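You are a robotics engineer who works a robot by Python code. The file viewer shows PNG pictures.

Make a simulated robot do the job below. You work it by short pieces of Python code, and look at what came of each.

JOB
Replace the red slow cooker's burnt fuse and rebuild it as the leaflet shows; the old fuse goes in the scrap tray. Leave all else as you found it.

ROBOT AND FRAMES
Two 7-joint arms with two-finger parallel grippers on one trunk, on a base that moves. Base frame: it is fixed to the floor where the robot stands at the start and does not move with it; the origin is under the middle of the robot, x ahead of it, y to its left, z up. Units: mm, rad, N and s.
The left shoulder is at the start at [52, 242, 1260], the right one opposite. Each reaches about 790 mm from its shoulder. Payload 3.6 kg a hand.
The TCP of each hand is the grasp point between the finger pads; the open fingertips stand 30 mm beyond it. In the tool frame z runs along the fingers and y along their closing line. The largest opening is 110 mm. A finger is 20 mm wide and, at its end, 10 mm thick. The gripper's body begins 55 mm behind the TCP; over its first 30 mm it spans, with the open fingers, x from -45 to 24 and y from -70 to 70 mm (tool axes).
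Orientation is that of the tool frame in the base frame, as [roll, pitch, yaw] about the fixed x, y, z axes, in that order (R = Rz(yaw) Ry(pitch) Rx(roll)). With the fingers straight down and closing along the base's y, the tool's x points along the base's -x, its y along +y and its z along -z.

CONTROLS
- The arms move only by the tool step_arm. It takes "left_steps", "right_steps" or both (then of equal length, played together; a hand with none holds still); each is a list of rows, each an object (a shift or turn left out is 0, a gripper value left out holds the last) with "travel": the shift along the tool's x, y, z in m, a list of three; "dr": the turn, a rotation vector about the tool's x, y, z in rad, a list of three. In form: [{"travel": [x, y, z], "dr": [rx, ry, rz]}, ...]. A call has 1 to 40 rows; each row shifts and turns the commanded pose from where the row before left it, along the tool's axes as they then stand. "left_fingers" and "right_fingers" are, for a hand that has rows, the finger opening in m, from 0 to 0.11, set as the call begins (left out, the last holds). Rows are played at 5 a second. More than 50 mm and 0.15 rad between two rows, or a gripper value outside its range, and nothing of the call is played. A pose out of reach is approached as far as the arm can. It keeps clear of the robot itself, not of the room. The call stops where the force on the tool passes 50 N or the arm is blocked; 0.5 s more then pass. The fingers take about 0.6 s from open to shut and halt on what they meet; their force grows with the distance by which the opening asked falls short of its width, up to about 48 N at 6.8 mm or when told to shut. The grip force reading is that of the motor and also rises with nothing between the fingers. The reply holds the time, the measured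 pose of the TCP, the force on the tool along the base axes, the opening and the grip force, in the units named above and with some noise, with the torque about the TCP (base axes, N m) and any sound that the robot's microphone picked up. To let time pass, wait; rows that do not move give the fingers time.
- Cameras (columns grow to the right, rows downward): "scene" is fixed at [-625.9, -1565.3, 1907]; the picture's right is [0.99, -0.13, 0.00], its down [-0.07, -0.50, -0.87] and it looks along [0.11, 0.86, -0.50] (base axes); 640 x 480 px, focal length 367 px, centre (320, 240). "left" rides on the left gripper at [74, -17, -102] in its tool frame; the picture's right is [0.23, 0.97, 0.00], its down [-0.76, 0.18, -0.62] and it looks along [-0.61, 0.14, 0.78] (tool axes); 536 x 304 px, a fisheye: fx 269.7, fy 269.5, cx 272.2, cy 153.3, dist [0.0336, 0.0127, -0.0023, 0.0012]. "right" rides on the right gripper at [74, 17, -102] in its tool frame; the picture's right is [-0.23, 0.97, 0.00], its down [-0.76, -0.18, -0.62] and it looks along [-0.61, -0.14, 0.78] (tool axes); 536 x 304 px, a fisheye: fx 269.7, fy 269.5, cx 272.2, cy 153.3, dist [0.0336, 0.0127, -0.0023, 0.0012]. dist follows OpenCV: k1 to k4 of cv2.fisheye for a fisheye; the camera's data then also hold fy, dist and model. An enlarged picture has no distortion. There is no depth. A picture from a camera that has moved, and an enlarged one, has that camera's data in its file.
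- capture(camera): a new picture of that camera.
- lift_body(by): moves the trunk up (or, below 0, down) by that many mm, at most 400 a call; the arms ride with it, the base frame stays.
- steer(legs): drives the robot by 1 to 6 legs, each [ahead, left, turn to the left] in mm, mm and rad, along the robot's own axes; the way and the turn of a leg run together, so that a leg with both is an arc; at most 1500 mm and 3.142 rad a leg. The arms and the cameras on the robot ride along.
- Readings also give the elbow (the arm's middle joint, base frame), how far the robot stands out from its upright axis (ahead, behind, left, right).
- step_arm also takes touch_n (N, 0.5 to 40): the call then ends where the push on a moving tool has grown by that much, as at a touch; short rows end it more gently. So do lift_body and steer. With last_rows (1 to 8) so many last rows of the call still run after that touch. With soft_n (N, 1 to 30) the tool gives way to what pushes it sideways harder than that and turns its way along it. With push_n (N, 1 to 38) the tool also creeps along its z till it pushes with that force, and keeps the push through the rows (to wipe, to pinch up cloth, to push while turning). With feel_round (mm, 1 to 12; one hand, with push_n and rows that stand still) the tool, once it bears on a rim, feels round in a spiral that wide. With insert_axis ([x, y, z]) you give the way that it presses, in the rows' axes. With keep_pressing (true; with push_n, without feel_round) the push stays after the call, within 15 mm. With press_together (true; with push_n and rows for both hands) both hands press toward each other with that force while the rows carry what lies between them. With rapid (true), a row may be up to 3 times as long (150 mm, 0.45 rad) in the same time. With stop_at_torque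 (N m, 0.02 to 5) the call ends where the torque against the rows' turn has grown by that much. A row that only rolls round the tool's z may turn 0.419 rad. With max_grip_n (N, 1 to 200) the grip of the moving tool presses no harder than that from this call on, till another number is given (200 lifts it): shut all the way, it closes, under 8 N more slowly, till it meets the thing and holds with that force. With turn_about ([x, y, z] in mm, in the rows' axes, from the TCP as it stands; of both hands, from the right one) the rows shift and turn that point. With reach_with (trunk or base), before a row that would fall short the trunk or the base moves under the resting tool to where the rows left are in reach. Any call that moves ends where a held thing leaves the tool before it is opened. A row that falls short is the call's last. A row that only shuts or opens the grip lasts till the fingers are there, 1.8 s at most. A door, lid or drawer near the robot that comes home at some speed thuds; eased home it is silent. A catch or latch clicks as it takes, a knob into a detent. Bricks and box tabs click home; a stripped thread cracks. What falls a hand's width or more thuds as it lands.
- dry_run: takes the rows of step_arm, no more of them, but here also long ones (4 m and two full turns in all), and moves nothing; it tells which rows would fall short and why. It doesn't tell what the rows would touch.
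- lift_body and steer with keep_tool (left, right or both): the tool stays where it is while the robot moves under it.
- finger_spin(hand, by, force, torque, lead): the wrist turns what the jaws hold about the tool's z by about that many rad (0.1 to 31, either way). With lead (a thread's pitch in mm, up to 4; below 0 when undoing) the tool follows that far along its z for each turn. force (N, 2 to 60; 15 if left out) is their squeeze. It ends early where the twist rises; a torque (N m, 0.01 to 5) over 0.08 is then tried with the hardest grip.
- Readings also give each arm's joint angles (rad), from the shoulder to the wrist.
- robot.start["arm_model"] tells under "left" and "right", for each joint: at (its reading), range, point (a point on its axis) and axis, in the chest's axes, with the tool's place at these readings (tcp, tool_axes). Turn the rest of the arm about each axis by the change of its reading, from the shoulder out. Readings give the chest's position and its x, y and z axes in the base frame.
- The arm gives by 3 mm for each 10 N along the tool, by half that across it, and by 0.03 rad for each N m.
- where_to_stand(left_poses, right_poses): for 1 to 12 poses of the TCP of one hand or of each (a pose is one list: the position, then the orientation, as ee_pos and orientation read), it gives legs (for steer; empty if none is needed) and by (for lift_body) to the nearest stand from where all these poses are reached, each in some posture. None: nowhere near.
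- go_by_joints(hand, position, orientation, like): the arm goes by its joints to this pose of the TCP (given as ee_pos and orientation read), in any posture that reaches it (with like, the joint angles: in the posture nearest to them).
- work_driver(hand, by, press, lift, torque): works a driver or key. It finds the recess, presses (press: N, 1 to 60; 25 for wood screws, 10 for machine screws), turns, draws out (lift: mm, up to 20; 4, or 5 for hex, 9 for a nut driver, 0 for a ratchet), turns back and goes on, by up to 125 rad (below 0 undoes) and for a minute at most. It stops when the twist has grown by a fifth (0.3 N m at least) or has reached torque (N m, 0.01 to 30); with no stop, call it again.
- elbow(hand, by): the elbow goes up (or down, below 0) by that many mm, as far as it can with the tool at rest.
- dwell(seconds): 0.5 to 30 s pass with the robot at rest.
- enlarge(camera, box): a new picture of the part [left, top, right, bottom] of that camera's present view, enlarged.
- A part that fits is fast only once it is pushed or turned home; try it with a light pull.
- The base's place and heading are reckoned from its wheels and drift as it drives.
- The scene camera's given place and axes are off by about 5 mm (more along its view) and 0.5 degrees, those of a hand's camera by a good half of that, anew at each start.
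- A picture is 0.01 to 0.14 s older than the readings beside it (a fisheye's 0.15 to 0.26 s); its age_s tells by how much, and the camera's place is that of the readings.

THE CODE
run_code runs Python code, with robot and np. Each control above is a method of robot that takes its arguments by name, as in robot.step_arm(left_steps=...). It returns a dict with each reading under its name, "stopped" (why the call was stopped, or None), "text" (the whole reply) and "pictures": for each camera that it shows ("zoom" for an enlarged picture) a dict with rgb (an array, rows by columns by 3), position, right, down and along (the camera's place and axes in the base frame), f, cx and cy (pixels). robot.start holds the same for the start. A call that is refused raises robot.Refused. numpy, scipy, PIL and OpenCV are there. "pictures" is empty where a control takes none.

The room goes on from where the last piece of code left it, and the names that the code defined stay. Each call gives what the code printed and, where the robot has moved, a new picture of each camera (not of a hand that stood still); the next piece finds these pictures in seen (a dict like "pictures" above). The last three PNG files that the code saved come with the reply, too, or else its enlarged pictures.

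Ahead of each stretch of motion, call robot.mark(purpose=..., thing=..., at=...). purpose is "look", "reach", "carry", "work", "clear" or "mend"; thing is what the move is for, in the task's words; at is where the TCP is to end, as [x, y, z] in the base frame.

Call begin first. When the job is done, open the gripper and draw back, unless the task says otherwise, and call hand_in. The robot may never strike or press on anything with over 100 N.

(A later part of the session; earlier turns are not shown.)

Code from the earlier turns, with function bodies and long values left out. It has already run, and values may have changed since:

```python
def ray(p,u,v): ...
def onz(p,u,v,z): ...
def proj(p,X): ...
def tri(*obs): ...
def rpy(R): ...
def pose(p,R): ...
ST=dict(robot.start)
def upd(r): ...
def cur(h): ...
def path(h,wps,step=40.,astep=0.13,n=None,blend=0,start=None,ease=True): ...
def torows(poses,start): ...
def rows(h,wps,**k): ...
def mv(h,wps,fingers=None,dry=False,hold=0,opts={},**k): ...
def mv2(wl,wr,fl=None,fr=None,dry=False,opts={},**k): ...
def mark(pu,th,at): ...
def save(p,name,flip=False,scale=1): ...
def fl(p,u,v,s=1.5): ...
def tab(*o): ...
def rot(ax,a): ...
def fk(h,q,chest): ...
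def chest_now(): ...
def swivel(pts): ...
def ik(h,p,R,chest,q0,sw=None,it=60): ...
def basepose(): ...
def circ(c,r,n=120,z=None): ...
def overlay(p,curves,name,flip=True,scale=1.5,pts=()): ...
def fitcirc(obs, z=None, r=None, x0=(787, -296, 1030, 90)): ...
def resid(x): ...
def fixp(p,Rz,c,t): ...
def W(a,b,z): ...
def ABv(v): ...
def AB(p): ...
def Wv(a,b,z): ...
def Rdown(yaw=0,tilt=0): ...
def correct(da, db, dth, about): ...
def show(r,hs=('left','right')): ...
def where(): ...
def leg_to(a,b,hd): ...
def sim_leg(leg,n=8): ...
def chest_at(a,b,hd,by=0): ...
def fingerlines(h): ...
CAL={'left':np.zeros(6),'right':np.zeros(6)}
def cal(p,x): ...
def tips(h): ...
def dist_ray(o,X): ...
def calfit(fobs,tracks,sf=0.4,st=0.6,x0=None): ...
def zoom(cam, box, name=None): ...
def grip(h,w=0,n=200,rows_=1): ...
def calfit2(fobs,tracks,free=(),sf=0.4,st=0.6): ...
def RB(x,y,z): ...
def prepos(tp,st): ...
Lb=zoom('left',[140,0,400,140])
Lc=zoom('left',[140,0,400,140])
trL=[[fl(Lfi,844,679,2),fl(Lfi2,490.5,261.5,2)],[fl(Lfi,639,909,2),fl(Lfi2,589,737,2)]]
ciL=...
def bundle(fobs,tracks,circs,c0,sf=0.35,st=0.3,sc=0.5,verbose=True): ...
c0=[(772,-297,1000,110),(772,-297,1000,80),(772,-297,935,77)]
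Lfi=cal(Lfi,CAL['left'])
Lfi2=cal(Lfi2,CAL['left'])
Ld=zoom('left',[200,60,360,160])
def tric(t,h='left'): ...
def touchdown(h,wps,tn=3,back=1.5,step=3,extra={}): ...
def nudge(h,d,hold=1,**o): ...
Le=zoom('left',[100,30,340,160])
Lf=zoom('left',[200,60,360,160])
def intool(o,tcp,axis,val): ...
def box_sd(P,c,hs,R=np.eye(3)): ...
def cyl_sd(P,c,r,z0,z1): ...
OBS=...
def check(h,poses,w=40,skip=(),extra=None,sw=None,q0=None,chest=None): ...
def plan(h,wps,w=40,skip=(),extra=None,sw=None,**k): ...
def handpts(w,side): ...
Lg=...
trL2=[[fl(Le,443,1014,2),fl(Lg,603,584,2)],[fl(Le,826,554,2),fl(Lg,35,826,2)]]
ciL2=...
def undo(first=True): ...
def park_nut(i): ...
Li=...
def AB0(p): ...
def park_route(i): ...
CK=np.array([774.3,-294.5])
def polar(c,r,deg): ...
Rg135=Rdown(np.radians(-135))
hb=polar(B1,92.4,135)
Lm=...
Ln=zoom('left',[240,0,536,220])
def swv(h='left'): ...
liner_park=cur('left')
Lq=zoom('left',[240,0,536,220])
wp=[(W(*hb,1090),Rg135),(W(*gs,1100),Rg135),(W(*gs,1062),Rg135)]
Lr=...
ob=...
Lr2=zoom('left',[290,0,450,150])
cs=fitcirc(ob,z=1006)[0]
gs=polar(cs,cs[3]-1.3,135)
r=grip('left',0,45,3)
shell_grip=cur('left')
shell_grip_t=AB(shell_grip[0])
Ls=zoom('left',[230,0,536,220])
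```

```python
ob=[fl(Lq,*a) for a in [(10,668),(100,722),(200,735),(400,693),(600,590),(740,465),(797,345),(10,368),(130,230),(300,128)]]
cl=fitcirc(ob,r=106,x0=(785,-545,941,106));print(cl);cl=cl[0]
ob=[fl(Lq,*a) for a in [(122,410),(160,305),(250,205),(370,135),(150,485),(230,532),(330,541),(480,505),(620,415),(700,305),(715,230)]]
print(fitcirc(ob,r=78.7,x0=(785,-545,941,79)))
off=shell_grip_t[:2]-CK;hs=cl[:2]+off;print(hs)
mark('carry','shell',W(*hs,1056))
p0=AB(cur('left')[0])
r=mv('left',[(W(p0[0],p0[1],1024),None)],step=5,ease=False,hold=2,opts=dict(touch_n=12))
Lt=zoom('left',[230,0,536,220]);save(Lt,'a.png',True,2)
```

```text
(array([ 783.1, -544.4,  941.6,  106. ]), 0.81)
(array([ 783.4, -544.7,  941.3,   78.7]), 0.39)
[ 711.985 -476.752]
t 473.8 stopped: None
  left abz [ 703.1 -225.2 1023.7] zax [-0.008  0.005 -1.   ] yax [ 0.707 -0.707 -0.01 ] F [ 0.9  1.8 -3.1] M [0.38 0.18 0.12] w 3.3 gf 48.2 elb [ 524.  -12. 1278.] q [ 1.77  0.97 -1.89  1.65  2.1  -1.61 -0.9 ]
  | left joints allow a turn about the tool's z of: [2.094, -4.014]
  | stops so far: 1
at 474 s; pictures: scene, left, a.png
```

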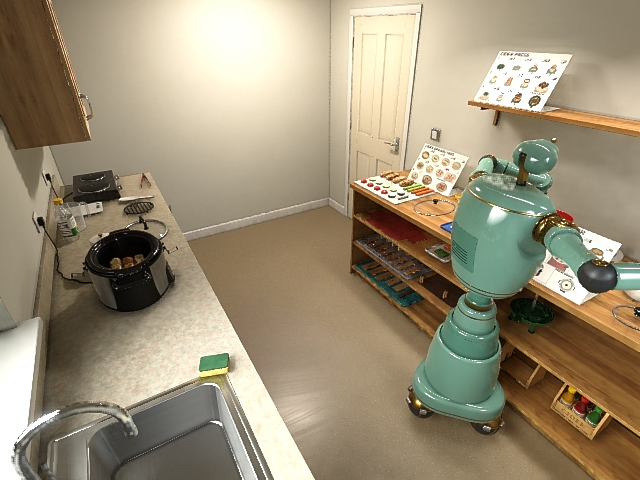

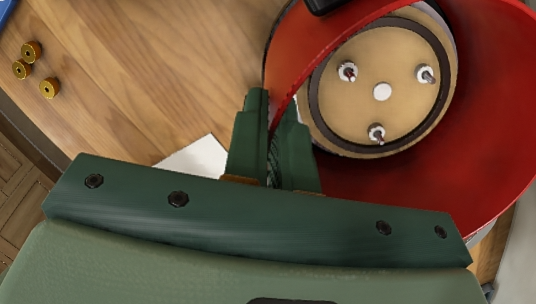

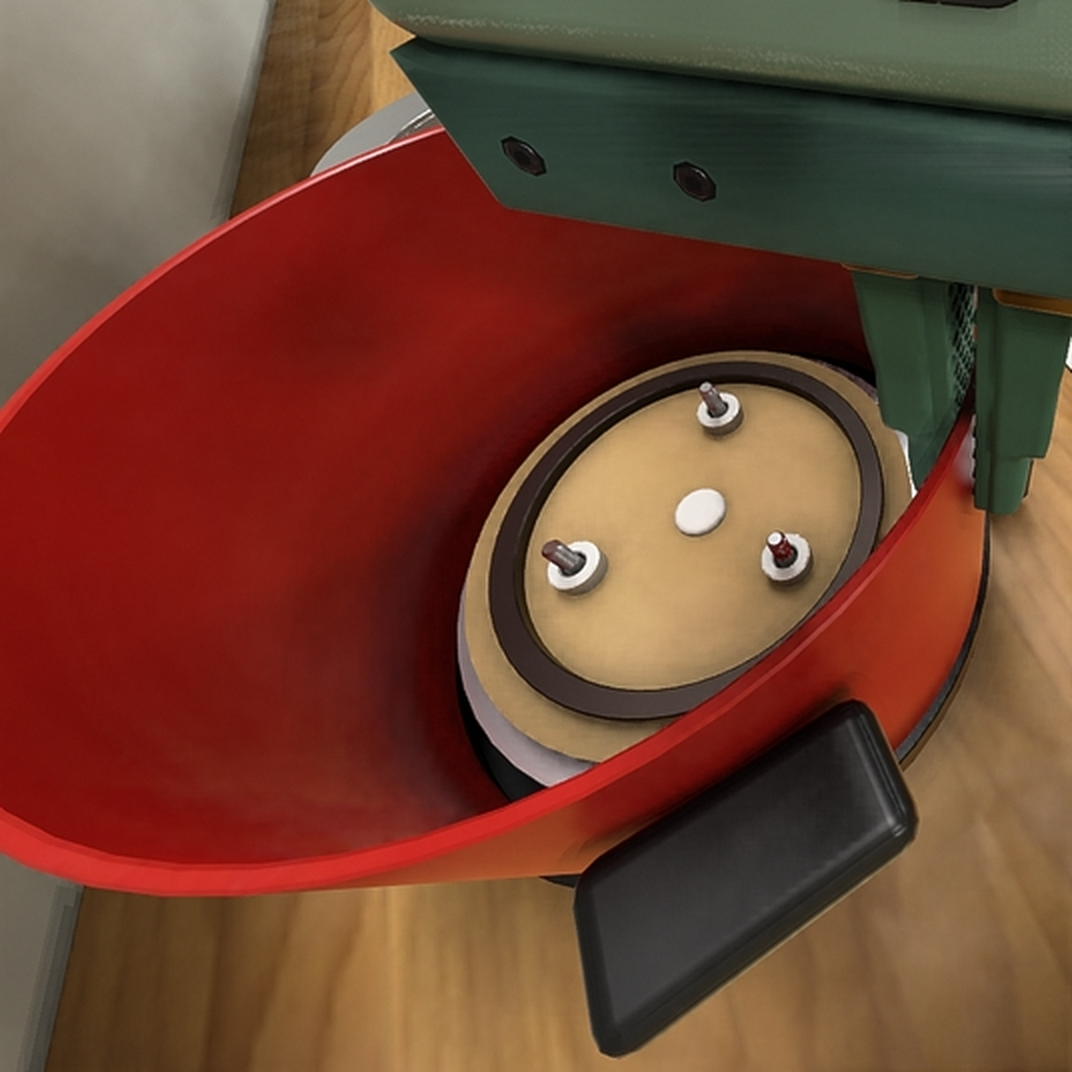

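```python
R_=shell_grip[1]
r=mv('left',[(W(shell_grip_t[0],shell_grip_t[1],1045),R_)],step=7,ease=False,hold=0,opts=dict(touch_n=10))
if not r['stopped']:
    wp=[(W(shell_grip_t[0],shell_grip_t[1],1135),R_),(W(*hs,1135),R_),(W(*hs,1088),R_)]
    if plan('left',wp,4,blend=25,skip=('cooker',),step=35):
        r=mv('left',wp,blend=25,step=35,hold=2)
        Lu=zoom('left',[0,0,536,304]);save(Lu,'a.png',True,2)
        Lu2=zoom('left',[230,0,536,220]);overlay(Lu2,[circ((*cl[:2],941.5),106),circ((*cl[:2],941.5),78.7)],'b.png',scale=2)
```

```text
t 475.1 stopped: None
  left abz [ 702.  -227.5 1046.2] zax [-0.    -0.011 -1.   ] yax [ 0.712 -0.702  0.008] F [ 0.   0.5 -3.3] M [0.26 0.28 0.02] w 3.3 gf 48.4 elb [ 519.   -6. 1289.] q [ 1.81  0.98 -1.88  1.67  2.14 -1.65 -0.88]
  | left joints allow a turn about the tool's z of: [2.269, -4.014]
  | stops so far: 1
clear: {} of 13 sw 0.19 qend [ 1.78  0.25 -1.75  1.1   2.31 -1.8  -0.65]
13 every row is in reach
t 478.2 stopped: None
  left abz [ 711.7 -479.7 1086.8] zax [-0.005 -0.002 -1.   ] yax [ 0.712 -0.702 -0.002] F [-0.6 -0.3 -4.3] M [0.3  0.26 0.02] w 3.3 gf 47.6 elb [ 562. -229. 1307.] q [ 1.82  0.24 -1.83  1.09  2.35 -1.74 -0.68]
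  | left joints allow a turn about the tool's z of: [2.618, -4.014]
  | stops so far: 1
at 478 s; pictures: scene, left, a.png, b.png
```

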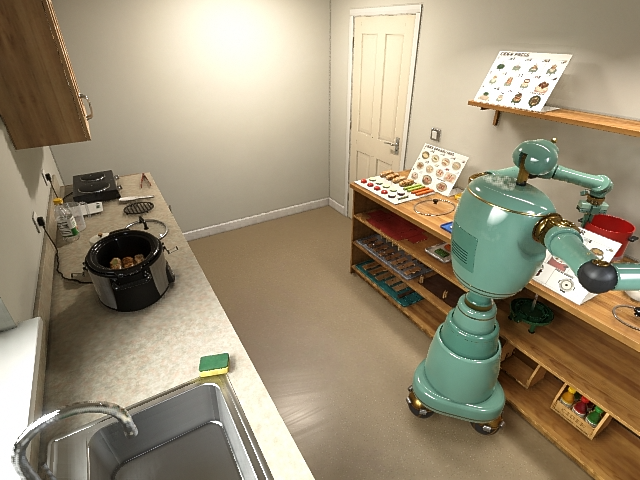

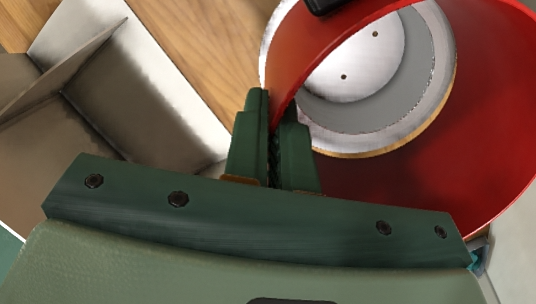

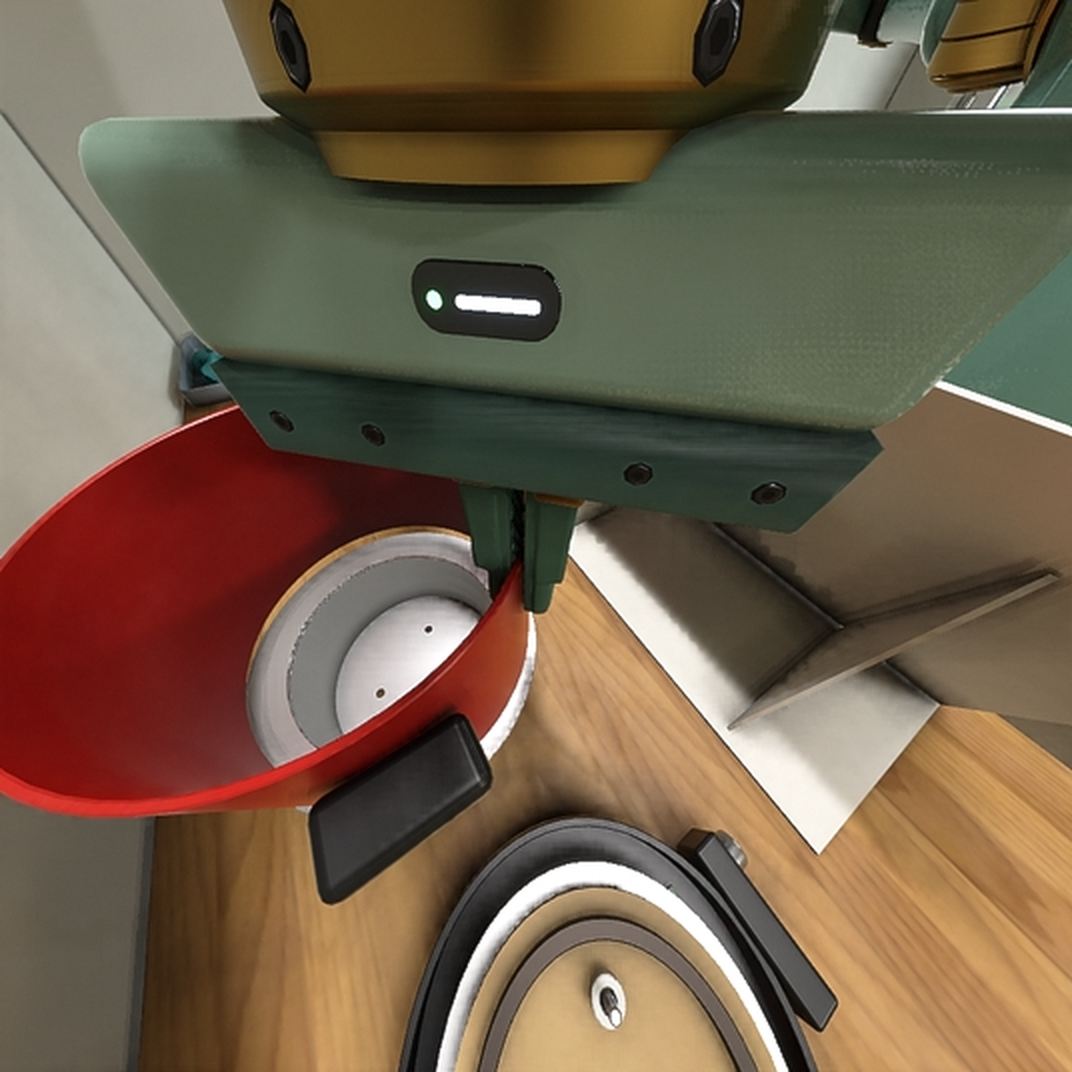

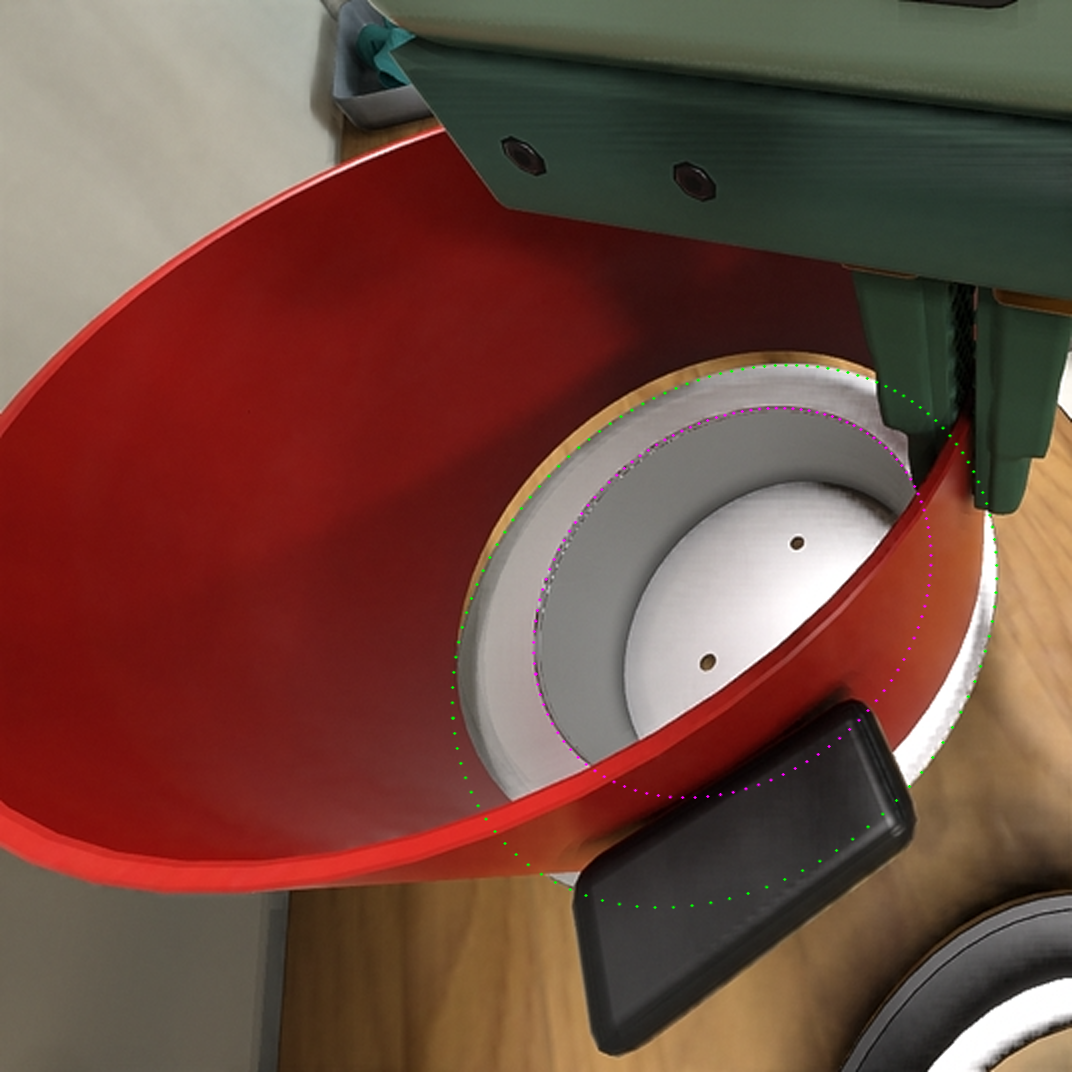

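```python
ob=[fl(Lu2,*a,2) for a in [(512,798),(470,735),(457,660),(478,560),(545,465),(640,390),(760,351),(830,356),(875,372)]]
cb=fitcirc(ob,r=97.5,x0=(783,-545,965,97.5));print(cb);cb=cb[0]
p0=AB(cur('left')[0]);print('bottom below tcp',p0[2]-cb[2])
d=np.clip(cl[:2]-cb[:2],-5,5);print(d)
r=touchdown('left',[(W(p0[0]+d[0],p0[1]+d[1],1074),None),(W(p0[0]+d[0],p0[1]+d[1],1040),None)],tn=4,back=0,step=3)
```

```text
(array([ 779.8, -546.7,  958.3,   97.5]), 0.69)
bottom below tcp 128.5
[3.3 2.3]
t 480.4 stopped: stopped in row 9 (left hand): the force on the tool changed by as much as was asked; the commanded pose now lies on the row's line, as far along as the tool got
  left abz [ 716.  -475.4 1067.5] zax [-0.002 -0.004 -1.   ] yax [ 0.714 -0.7    0.002] F [ 0.9 -0.6 -0.2] M [ 0.17  0.17 -0.03] w 3.3 gf 47.9 elb [ 566. -227. 1295.] q [ 1.78  0.24 -1.83  1.09  2.31 -1.7  -0.7 ]
  | left joints allow a turn about the tool's z of: [2.443, -4.014]
  | stops so far: 1
  | stopped in row 9 (left hand): the force on the tool changed by as much as was asked; the commanded pose now lies on the row's line, as far along as the tool got
at 480 s; pictures: scene, left
```

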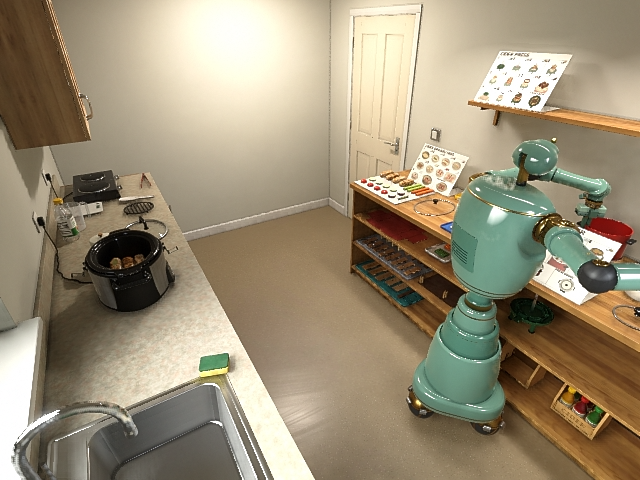

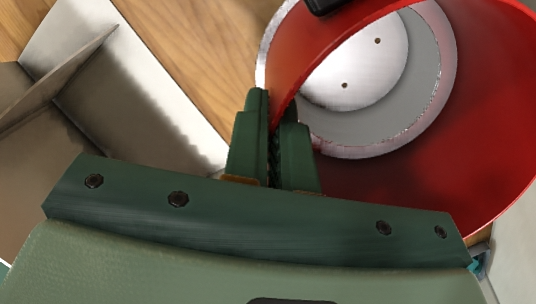

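```python
shell_park=cur('left');shell_park_t=AB(shell_park[0])
ringo=[fl(Lr2,*a,2) for a in [(253,570),(285,440),(380,285),(520,175),(700,131),(995,345),(1002,430),(965,590),(860,730),(700,825),(555,848),(400,820),(285,710)]]+[fl(Lu,*a,2) for a in [(480,1065),(510,970),(555,925),(600,917),(680,960),(750,1060)]]
ringi=[fl(Lr2,*a,2) for a in [(302,560),(340,420),(430,285),(560,190),(700,161),(962,400),(935,545),(840,685),(700,770),(570,794),(430,762),(335,675)]]+[fl(Lu,*a,2) for a in [(495,1065),(520,985),(590,936),(670,975),(735,1065)]]
plate=[fl(Lr2,*a,2) for a in [(207,610),(240,450),(340,285),(500,160),(700,106),(1045,310),(1060,440),(1020,620),(720,905),(540,934),(380,905),(250,785)]]+[fl(Lu,*a,2) for a in [(457,1065),(490,960),(545,895),(600,886),(700,950),(770,1065)]]
shield=[fl(Lr2,*a,2) for a in [(190,660),(205,545),(215,800),(300,925),(420,990),(540,1011),(1040,235),(1068,280)]]+[fl(Lu,*a,2) for a in [(438,1060),(470,945),(530,875),(590,861),(690,910),(785,1060)]]
for n,o in dict(ringo=ringo,ringi=ringi,plate=plate,shield=shield).items(): print(n,fitcirc(o,x0=(774,-294,925,60)))
print('nr boss top',tab(fl(Lr2,678,235,2),fl(Lu,608,1000,2),fl(Ls,704,375,2)),'tip',tab(fl(Lr2,656,196,2),fl(Lu,616,1018,2),fl(Ls,690,353,2),fl(Lt,707,387,2)))
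print('far boss',tab(fl(Lr2,413,551,2),fl(Ls,541,540,2)),'nl boss',tab(fl(Lr2,819,533,2),fl(Ls,773,530,2)),'knob',tab(fl(Lr2,650,442,2),fl(Ls,682,485,2)))
print('boss r',fitcirc([fl(Lr2,*a,2) for a in [(772,540),(790,497),(830,486),(866,520),(850,565),(812,581)]],z=929,x0=(754,-260,929,8)))
print('knob r',fitcirc([fl(Lr2,*a,2) for a in [(601,455),(622,410),(665,395),(699,430),(680,475),(638,491)]],z=925,x0=(774,-294,925,8)))
print('base rim',fitcirc([fl(Lu,*a,2) for a in [(400,1060),(430,940),(500,850),(580,818),(660,840),(820,1050)]]+[fl(Lr,*a,2) for a in [(640,870),(700,874),(925,755),(975,660),(988,560)]],x0=(774,-294,890,108)))
```

```text
ringo (array([ 774.8, -295.1,  925.4,   66.1]), 1.55)
ringi (array([ 774.7, -295.7,  924.1,   58.5]), 1.58)
plate (array([ 774.9, -295.4,  920.7,   76.2]), 1.68)
shield (array([ 774.6, -295.7,  907.4,   85.2]), 1.12)
nr boss top (array([ 754.8, -329.6,  928.5]), [0.7, 1.3, 0.6]) tip (array([ 754.6, -329.1,  943.1]), [0.8, 1.4, 1.0, 1.0])
far boss (array([ 815.4, -296. ,  925.1]), [0.5, 0.5]) nl boss (array([ 754. , -262. ,  923.7]), [0.3, 0.3]) knob (array([ 774.8, -297.6,  916.8]), [0.4, 0.4])
boss r (array([ 753.4, -260. ,  929. ,    8.2]), 0.19)
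knob r (array([ 773.3, -293.2,  925. ,    9. ]), 0.16)
base rim (array([ 774.5, -294.7,  901.9,  105.1]), 1.46)
at 480 s; pictures: none, as the robot has not moved
```

```python
CK=np.array([774.6,-295.0])
OBS['cooker']=lambda P:np.minimum(cyl_sd(P,CK,106,860,902),cyl_sd(P,CK,45,860,945))
OBS['stack']=lambda P:np.minimum(cyl_sd(P,cl[:2],106,860,1075),box_sd(P,np.array([cl[0],cl[1],1045]),np.array([25,127,10.])))
gh=polar(CK,49,120);Rh30=Rdown(np.radians(30))
wp=[(W(shell_park_t[0],shell_park_t[1],1140),shell_park[1]),(W(720,-330,1130),Rdown(-1.2)),(W(*gh,1050),Rh30),(W(*gh,1000),Rh30)]
if plan('left',wp,46,blend=30):
    mark('clear','shell',W(shell_park_t[0],shell_park_t[1],1140))
    r=grip('left',24,200)
    mark('reach','heater',W(*gh,951))
    r=mv('left',wp,blend=30,hold=2,astep=0.14)
    Lv=zoom('left',[60,0,380,200]);overlay(Lv,[circ((*CK,925.5),66),circ((*CK,921),76),circ((*CK,907),85)],'a.png',scale=2)
```

```text
clear: {'pot/hand': (50, 26), 'cooker/hand': (25, 26), 'stack/hand': (-16, 0)} of 27 sw 0.26 qend [ 1.71  0.79 -1.9   1.37  2.12 -1.53  1.84]
27 every row is in reach
t 481.1 stopped: None
  left abz [ 716.3 -475.7 1067. ] zax [-0.003 -0.003 -1.   ] yax [ 0.714 -0.7   -0.   ] F [-0.2  0.4 -0.8] M [0.   0.   0.02] w 24.1 gf 0.0 elb [ 568. -229. 1296.] q [ 1.78  0.24 -1.83  1.08  2.31 -1.71 -0.7 ]
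  | left joints allow a turn about the tool's z of: [2.443, -4.014]
  | stops so far: 1
t 486.6 stopped: None
  left abz [ 752.  -252.5 1000.5] zax [-0.005  0.    -1.   ] yax [-0.493  0.87   0.003] F [ 0.2 -0.3 -0.1] M [-0.02 -0.    0.03] w 24.1 gf 0.0 elb [ 552.  -74. 1299.] q [ 1.85  0.73 -2.16  1.35  2.22 -1.37  1.74]
  | left joints allow a turn about the tool's z of: [4.887, -1.396]
  | stops so far: 1
at 487 s; pictures: scene, left, a.png
```

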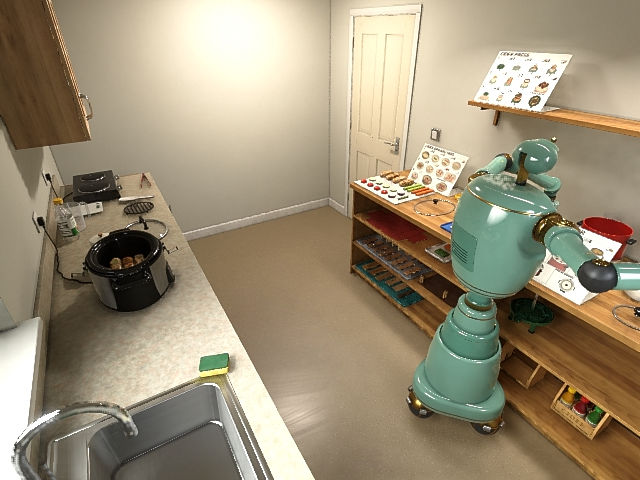

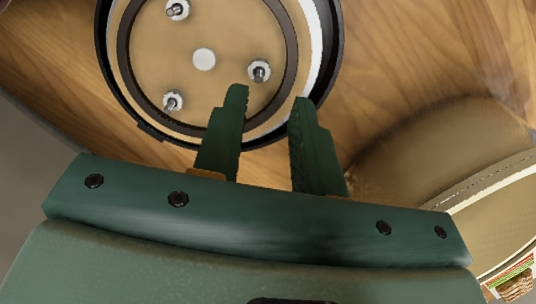

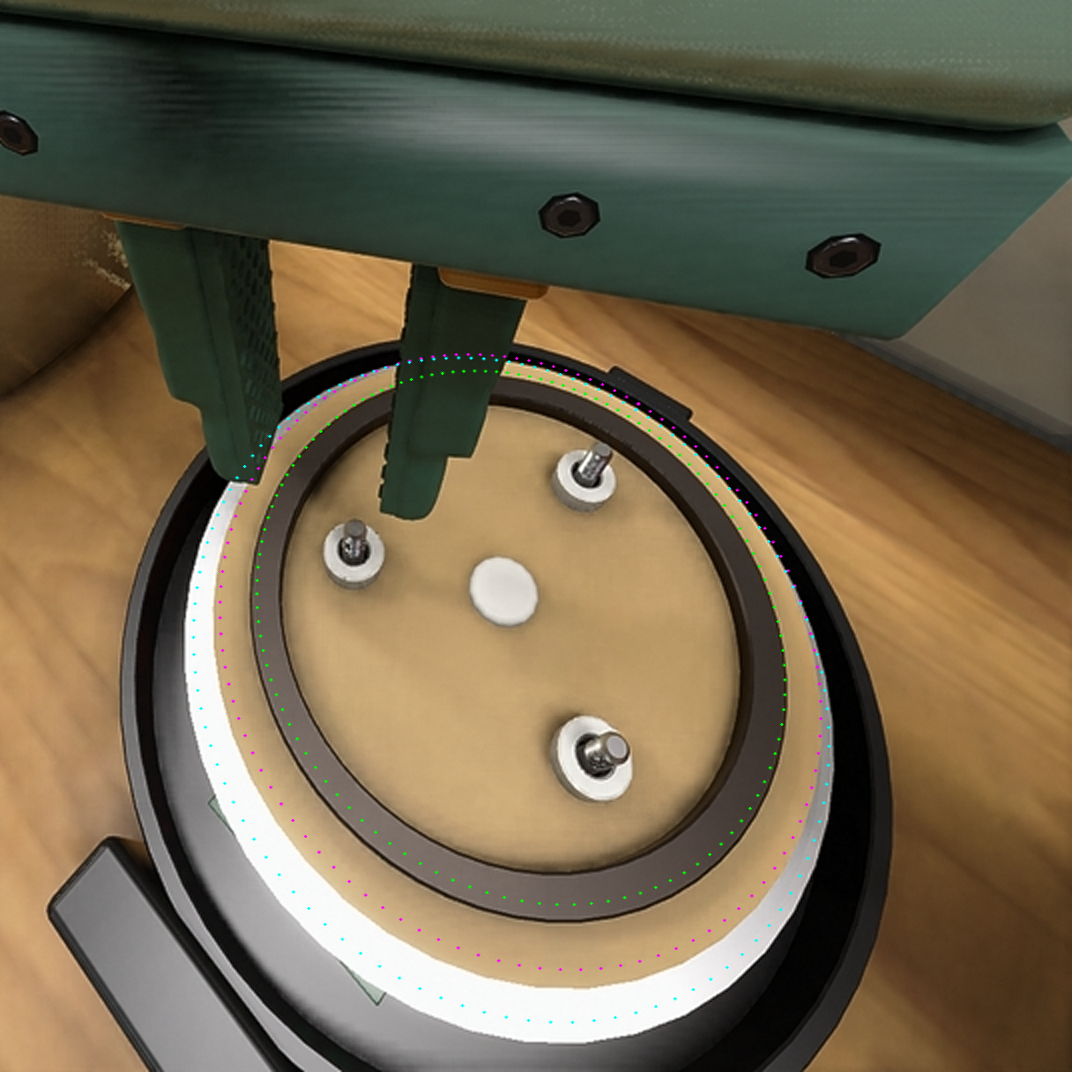

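```python
for p in (Lb,Lc,Ld,Le,Lf,Lg,Li,Lm,Ln,Lr,Ls,Lt,Lu,Lv):
    P,R=p['tcp'];q=p['raw'];Rc=np.stack([q['right'],q['down'],q['along']],1)
    print((R.T@(q['position']-P)).round(1),(R.T@q['along']).round(4),(R.T@q['right']).round(4))
Lv2=zoom('left',[140,0,290,125]);save(Lv2,'a.png',True,2)
```

```text
[  73.6  -16.8 -102.1] [-0.607  0.14   0.782] [0.225 0.974 0.001]
[  72.8  -16.8 -101.8] [-0.607  0.139  0.783] [0.227 0.974 0.003]
[  72.8  -16.6 -101.5] [-0.607  0.142  0.782] [ 0.226  0.974 -0.002]
[  72.1  -16.5 -100.6] [-0.607  0.144  0.781] [ 0.23   0.973 -0.001]
[  73.6  -17.3 -102.7] [-0.607  0.137  0.783] [0.223 0.975 0.003]
[  73.7  -17.3 -101.1] [-0.608  0.139  0.781] [0.227 0.974 0.003]
[  72.9  -18.2 -102.9] [-0.608  0.14   0.781] [0.225 0.974 0.001]
[  72.9  -17.3 -100.8] [-0.604  0.141  0.785] [ 0.227  0.974 -0.001]
[  73.5  -15.4 -101.8] [-0.609  0.141  0.78 ] [0.227 0.974 0.002]
[  72.4  -17.  -102.8] [-0.607  0.14   0.782] [0.228 0.974 0.002]
[  74.5  -17.5 -102.4] [-0.606  0.14   0.783] [0.225 0.974 0.001]
[  72.8  -16.8 -101.8] [-0.607  0.141  0.782] [0.229 0.974 0.003]
[  74.2  -17.9 -101.8] [-0.606  0.141  0.782] [0.227 0.974 0.001]
[  74.4  -16.8 -102.5] [-0.606  0.141  0.783] [0.226 0.974 0.   ]
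at 487 s; pictures: a.png
```

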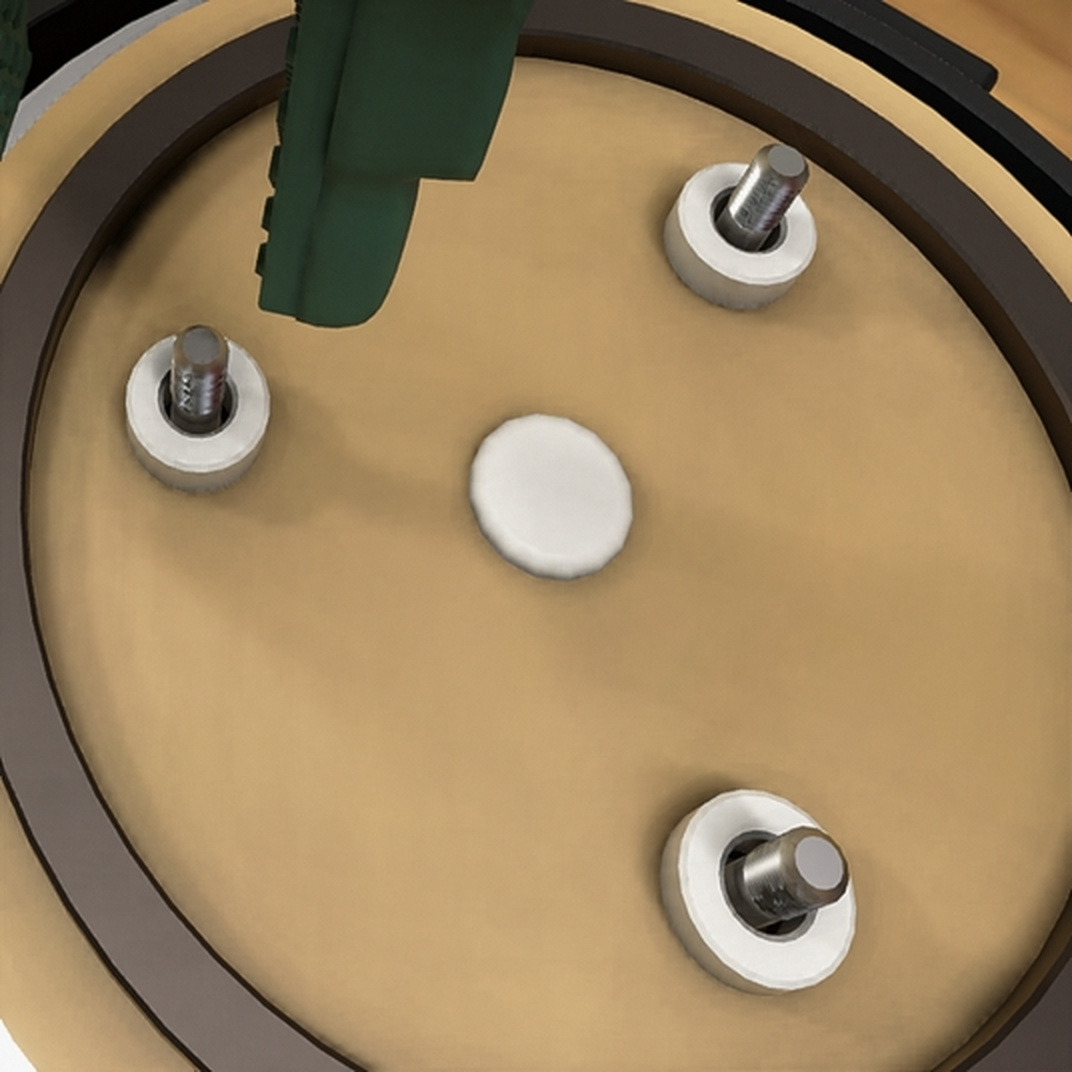

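```python
MT={'left':np.array([73.5,-17,-102.]),'right':np.array([73.5,17,-102.])}
def _ax(s):
    al=np.array([-0.6068,0.1408*s,0.7823]);al/=np.linalg.norm(al);ri=np.array([0.226*s,0.9741,0.]);ri-=al*(ri@al);ri/=np.linalg.norm(ri);return np.stack([ri,np.cross(al,ri),al],1)
MR={'left':_ax(1),'right':_ax(-1)}
def tcp_of(p,h='left'):
    q=p.get('raw',p);Rc=np.stack([q['right'],q['down'],q['along']],1);U,_,Vt=np.linalg.svd(Rc);Rc=U@Vt
    R=Rc@MR[h].T;return q['position']-R@MT[h],R
def tipsP(p,w,h='left'):
    P,R=tcp_of(p,h);return lambda sx,sy,dw=0:P+R@np.array([10*sx,sy*(w/2+dw),30])
fo=[]
for p,w,uv in [(Lfi,50.4,[(444,502),(495,368),(889,600)]),(Lfi2,40.7,[(347,524),(414,341),(837,631)]),(Ld,35.6,[(377,594),(441,397),(806,689)]),(Lg,35.9,[(412,568),(463,418),(750,642)])]:
    tp=tipsP(p,w)
    for (u,v),(sx,sy) in zip(uv,[(1,1),(-1,1),(1,-1)]): fo.append((fl(p,u,v,2),tp,sx,sy))
trH=[[fl(Lr2,656,196,2),fl(Lu,616,1018,2),fl(Ls,690,353,2),fl(Lv2,819,863,2)],
     [fl(Lr2,375,521,2),fl(Ls,512,521,2),fl(Lv2,786,161,2)],
     [fl(Lr2,802,502,2),fl(Ls,762,510,2),fl(Lv2,201,346,2)],
     [fl(Lr2,678,235,2),fl(Lu,608,1000,2),fl(Ls,704,375,2),fl(Lv2,767,887,2)],
     [fl(Lr2,413,551,2),fl(Ls,541,540,2),fl(Lv2,747,221,2)],
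     [fl(Lr2,819,533,2),fl(Ls,773,530,2),fl(Lv2,198,402,2)],
     [fl(Lr2,650,442,2),fl(Ls,682,485,2),fl(Lv2,553,490,2)]]
ringo2=ringo+[fl(Lv,*a,2) for a in [(250,600),(280,470),(350,400),(560,385),(700,470),(778,620),(770,780),(680,890),(560,921),(420,870),(300,745)]]
s=bundle(fo,trL+trL2+trH,ciL+ciL2+[ringo2],c0+[(774,-295,932,79),(774,-295,925,66)],st=0.4)
```

```text
[ 0.426  3.472  2.893  0.007  0.01  -0.002  0.809 -0.177] 134.7
[[ 772.7 -294.1 1010.2  104.4]
 [ 773.6 -294.  1008.9   77.7]
 [ 773.9 -294.3  929.2   78.6]
 [ 772.4 -293.4  936.7   74.2]
 [ 774.4 -294.2  924.7   66.3]]
(array([ 812.1, -292.9,  949.4]), [0.1, 0.3, 0.3])
(array([ 752.5, -259.7,  949.3]), [0.5, 0.5, 0.4])
(array([ 754.6, -327.7,  949. ]), [0.7, 0.7])
(array([ 812.7, -292.9,  949. ]), [0.7, 0.7])
(array([ 754.4, -329.1,  940.7]), [0.6, 0.8, 1.0, 0.9])
(array([ 814.7, -294. ,  939.7]), [0.6, 0.6, 0.2])
(array([ 753.1, -260. ,  940.2]), [0.5, 0.4, 0.2])
(array([ 754.3, -329.5,  926.3]), [0.5, 0.5, 0.2, 0.7])
(array([ 814.7, -294. ,  925. ]), [0.3, 0.3, 0.3])
(array([ 753.4, -260.3,  925. ]), [0.2, 0.3, 0.5])
(array([ 774.3, -294.6,  918.8]), [0.3, 0.3, 0.2])
at 487 s; pictures: none, as the robot has not moved
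```

```python
CAL['left']=(s.x[:6]+CAL['left'])/2
CK=np.array([774.3,-294.6]);gh=polar(CK,49,121);Rh30=Rdown(np.radians(31))
r=mv('left',[(W(*gh,960),Rh30)],fingers=46,step=18,hold=1)
r=touchdown('left',[(W(*gh,942),Rh30)],tn=2.5,back=0.3,step=2)
Lw=zoom('left',[60,0,380,200]);save(Lw,'a.png',True,2)
```

```text
t 487.7 stopped: None
  left abz [ 746.2 -252.   960.8] zax [ 0.003 -0.007 -1.   ] yax [-0.515  0.857 -0.008] F [-0.9 -0.8  1.1] M [-0.01  0.    0.01] w 46.2 gf 0.0 elb [ 556.  -72. 1275.] q [ 1.79  0.74 -2.17  1.36  2.15 -1.29  1.76]
  | left joints allow a turn about the tool's z of: [4.887, -1.396]
  | stops so far: 1
t 490.8 stopped: None
  left abz [ 750.2 -252.3  950.4] zax [-0.     0.006 -1.   ] yax [-0.516  0.856  0.006] F [-0.3  1.3  3. ] M [-0.07 -0.   -0.01] w 46.1 gf 0.0 elb [ 557.  -81. 1267.] q [ 1.76  0.71 -2.16  1.32  2.15 -1.28  1.74]
  | left joints allow a turn about the tool's z of: [4.887, -1.396]
  | a touch in row 8; it went on from row 11
  | stops so far: 1
at 491 s; pictures: scene, left, a.png
```

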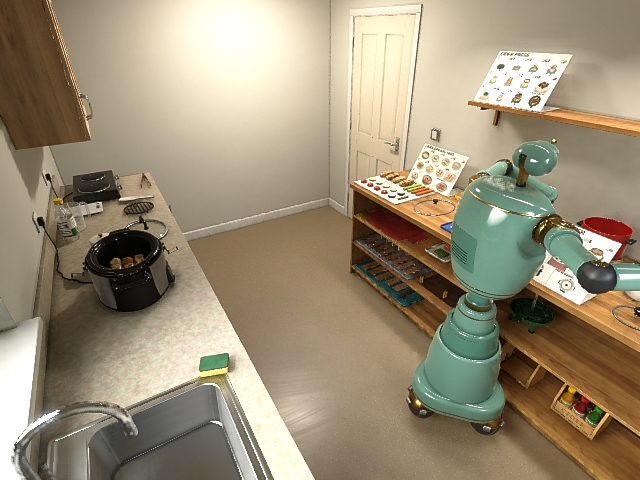

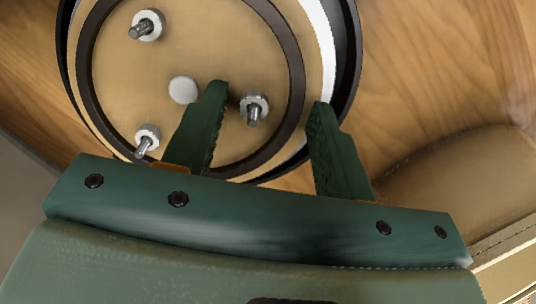

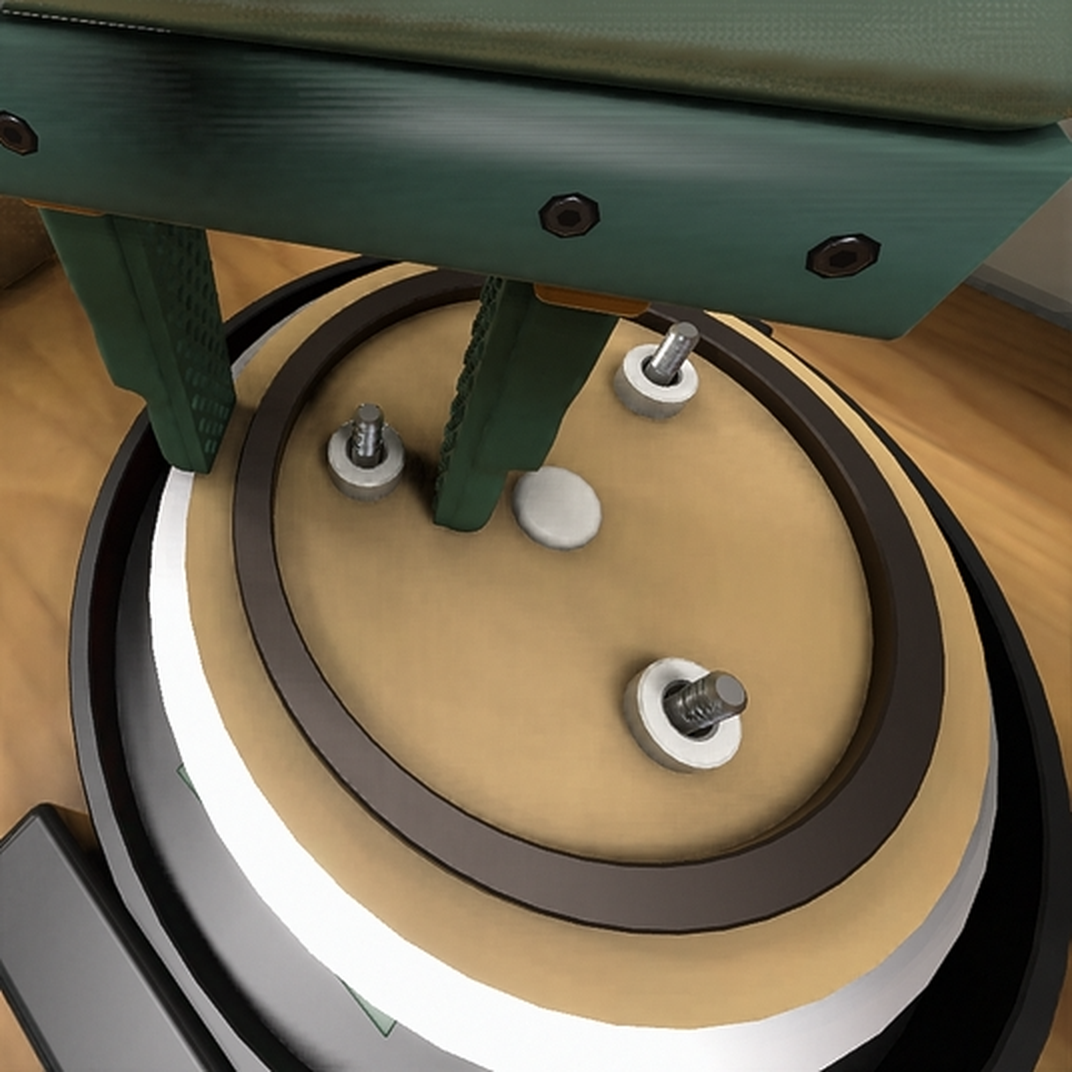

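```python
r=grip('left',0,45,3)
heater_grip=cur('left');heater_grip_t=AB(heater_grip[0])
Hg=zoom('left',[30,0,380,200]);save(Hg,'a.png',True,2)
AP=np.array([535,-178.])
mark('carry','heater',W(AP[0],AP[1]+49,897))
p0=heater_grip_t
r=mv('left',[(W(p0[0],p0[1],992),None)],step=4,ease=False,hold=1,opts=dict(touch_n=12))
Hg2=zoom('left',[30,0,380,200]);save(Hg2,'b.png',True,2)
```

```text
t 491.8 stopped: None
  left abz [ 750.3 -252.1  950.4] zax [ 0.003  0.006 -1.   ] yax [-0.519  0.855  0.004] F [ 1.  -0.4  3. ] M [0.05 0.04 0.07] w 32.2 gf 47.8 elb [ 555.  -79. 1268.] q [ 1.76  0.72 -2.16  1.33  2.14 -1.28  1.75]
  | left joints allow a turn about the tool's z of: [4.887, -1.396]
  | stops so far: 1
t 494.4 stopped: None
  left abz [ 750.4 -253.9  990.8] zax [ 0.     0.008 -1.   ] yax [-0.516  0.856  0.007] F [ 0.3  0.4 -1.5] M [ 0.12  0.05 -0.02] w 32.2 gf 47.7 elb [ 554.  -73. 1290.] q [ 1.85  0.74 -2.15  1.38  2.2  -1.38  1.79]
  | left joints allow a turn about the tool's z of: [5.061, -1.396]
  | stops so far: 1
at 494 s; pictures: scene, left, a.png, b.png
```

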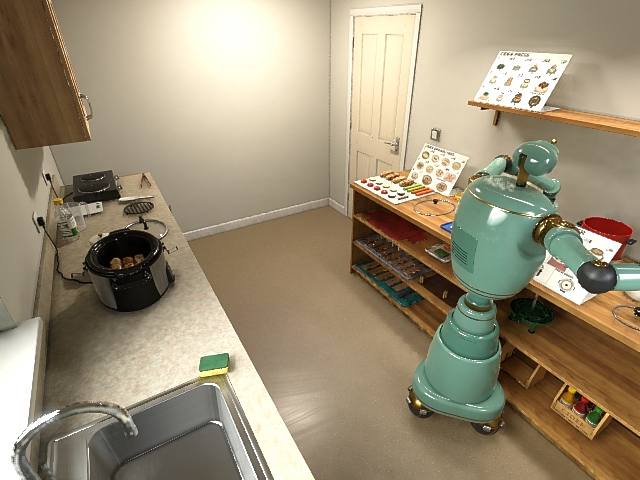

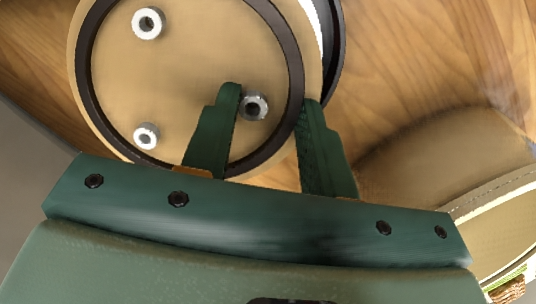

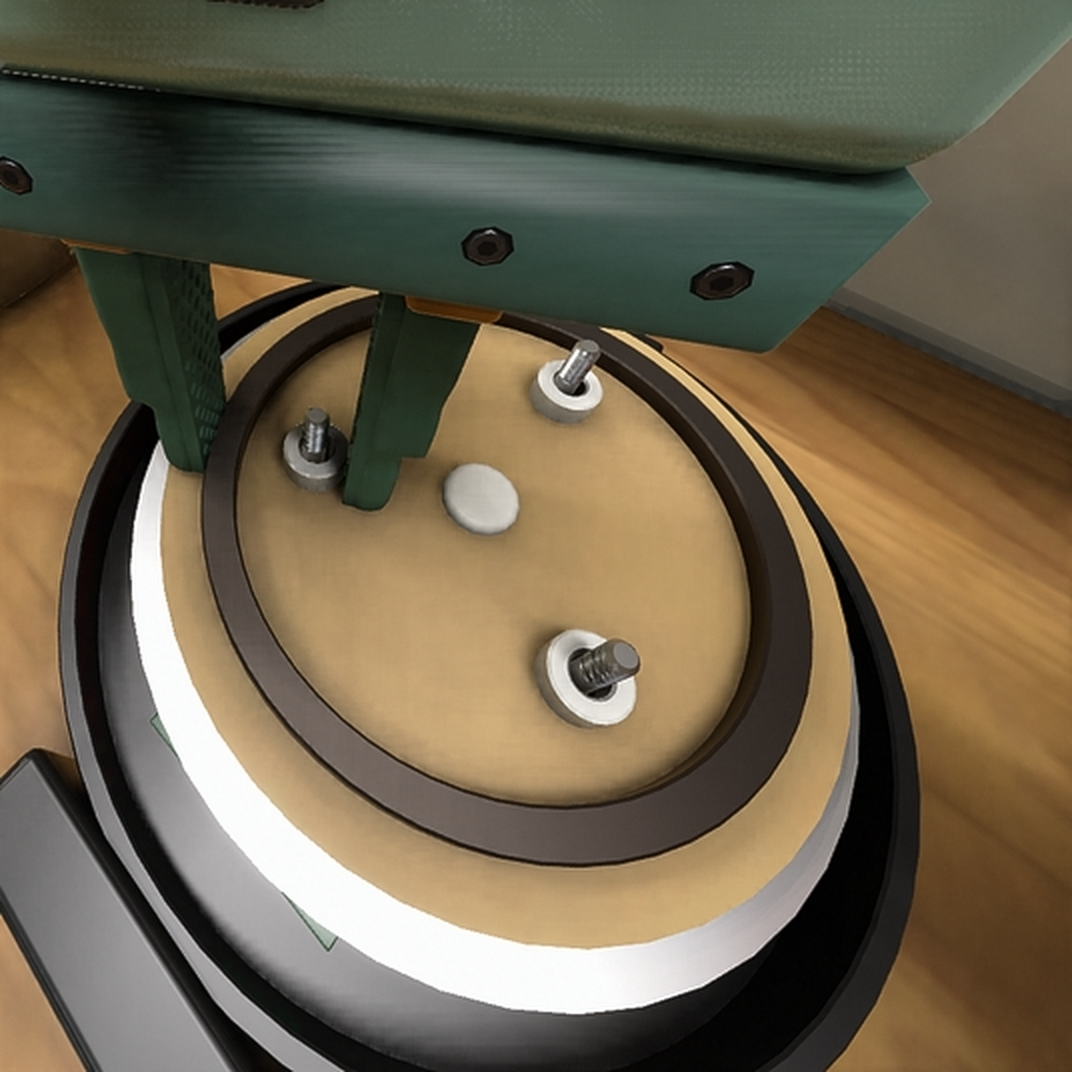

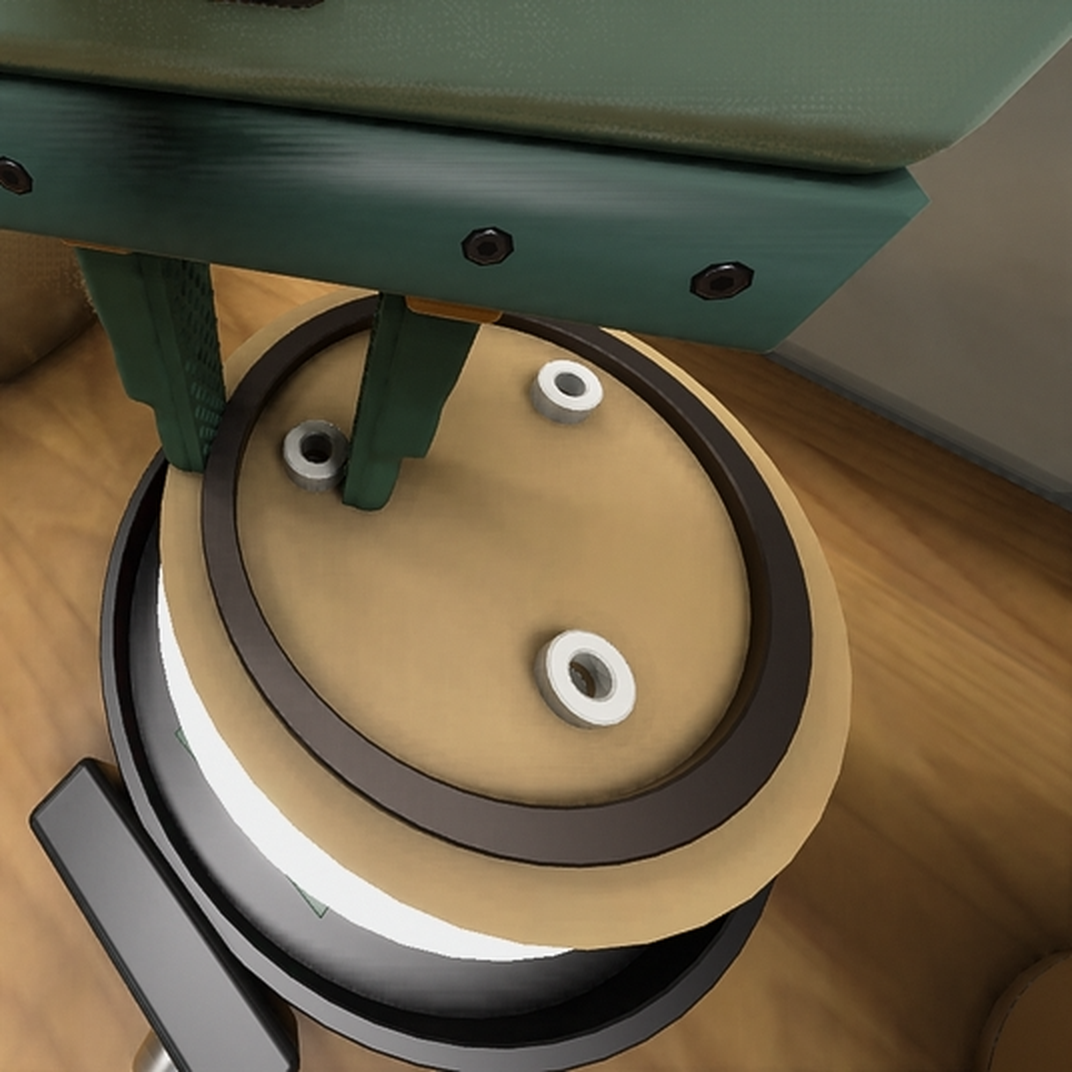

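```python
def disc(c,r,zs,n=16): return np.array([[c[0]+r*np.cos(t),c[1]+r*np.sin(t),z] for t in np.linspace(0,2*np.pi,n,endpoint=False) for z in zs])
ha=np.array([AP[0],AP[1]+49]);R0y=Rdown(0)
wp=[(W(p0[0],p0[1],1075),Rh30),(W(630,-155,1080),Rdown(0.25)),(W(*ha,1075),R0y),(W(*ha,918),R0y)]
if plan('left',wp,32,blend=35,extra=disc((0,-49),76,(30,44))):
    r=mv('left',wp,blend=35,step=35)
    r=touchdown('left',[(W(*ha,888),R0y)],tn=3,back=0,step=2.5)
    Lx=zoom('left',[0,0,536,304]);save(Lx,'a.png',True,2)
```

```text
clear: {'leaflet/hand': (30, 8), 'pot/hand': (-4, 12), 'pot/arm': (28, 13), 'cooker/hand': (37, 0), 'stack/hand': (51, 1)} of 14 sw 0.45 qend [ 2.16  1.37 -2.71  2.23  1.54 -1.18  1.54]
14 every row is in reach
t 498.1 stopped: None
  left abz [ 534.7 -128.6  917. ] zax [ 0.005 -0.003 -1.   ] yax [ 0.003  1.    -0.003] F [ 0.5  0.4 -3.2] M [0.11 0.01 0.02] w 32.0 gf 46.9 elb [ 409.   96. 1247.] q [ 1.63  1.46 -2.13  2.23  1.54 -1.31  1.54]
  | left joints allow a turn about the tool's z of: [4.538, -1.396]
  | stops so far: 1
t 500.2 stopped: stopped in row 8 (left hand): the force on the tool changed by as much as was asked; the commanded pose now lies on the row's line, as far along as the tool got
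  left abz [ 533.7 -129.6  900.6] zax [ 0.    -0.003 -1.   ] yax [-0.     1.    -0.003] F [ 0.2  0.5 -1.8] M [ 0.12 -0.02 -0.02] w 32.0 gf 47.6 elb [ 418.   90. 1243.] q [ 1.59  1.43 -2.14  2.2   1.5  -1.26  1.54]
  | left joints allow a turn about the tool's z of: [4.538, -1.396]
  | stops so far: 1
  | stopped in row 8 (left hand): the force on the tool changed by as much as was asked; the commanded pose now lies on the row's line, as far along as the tool got
at 500 s; pictures: scene, left, a.png
```

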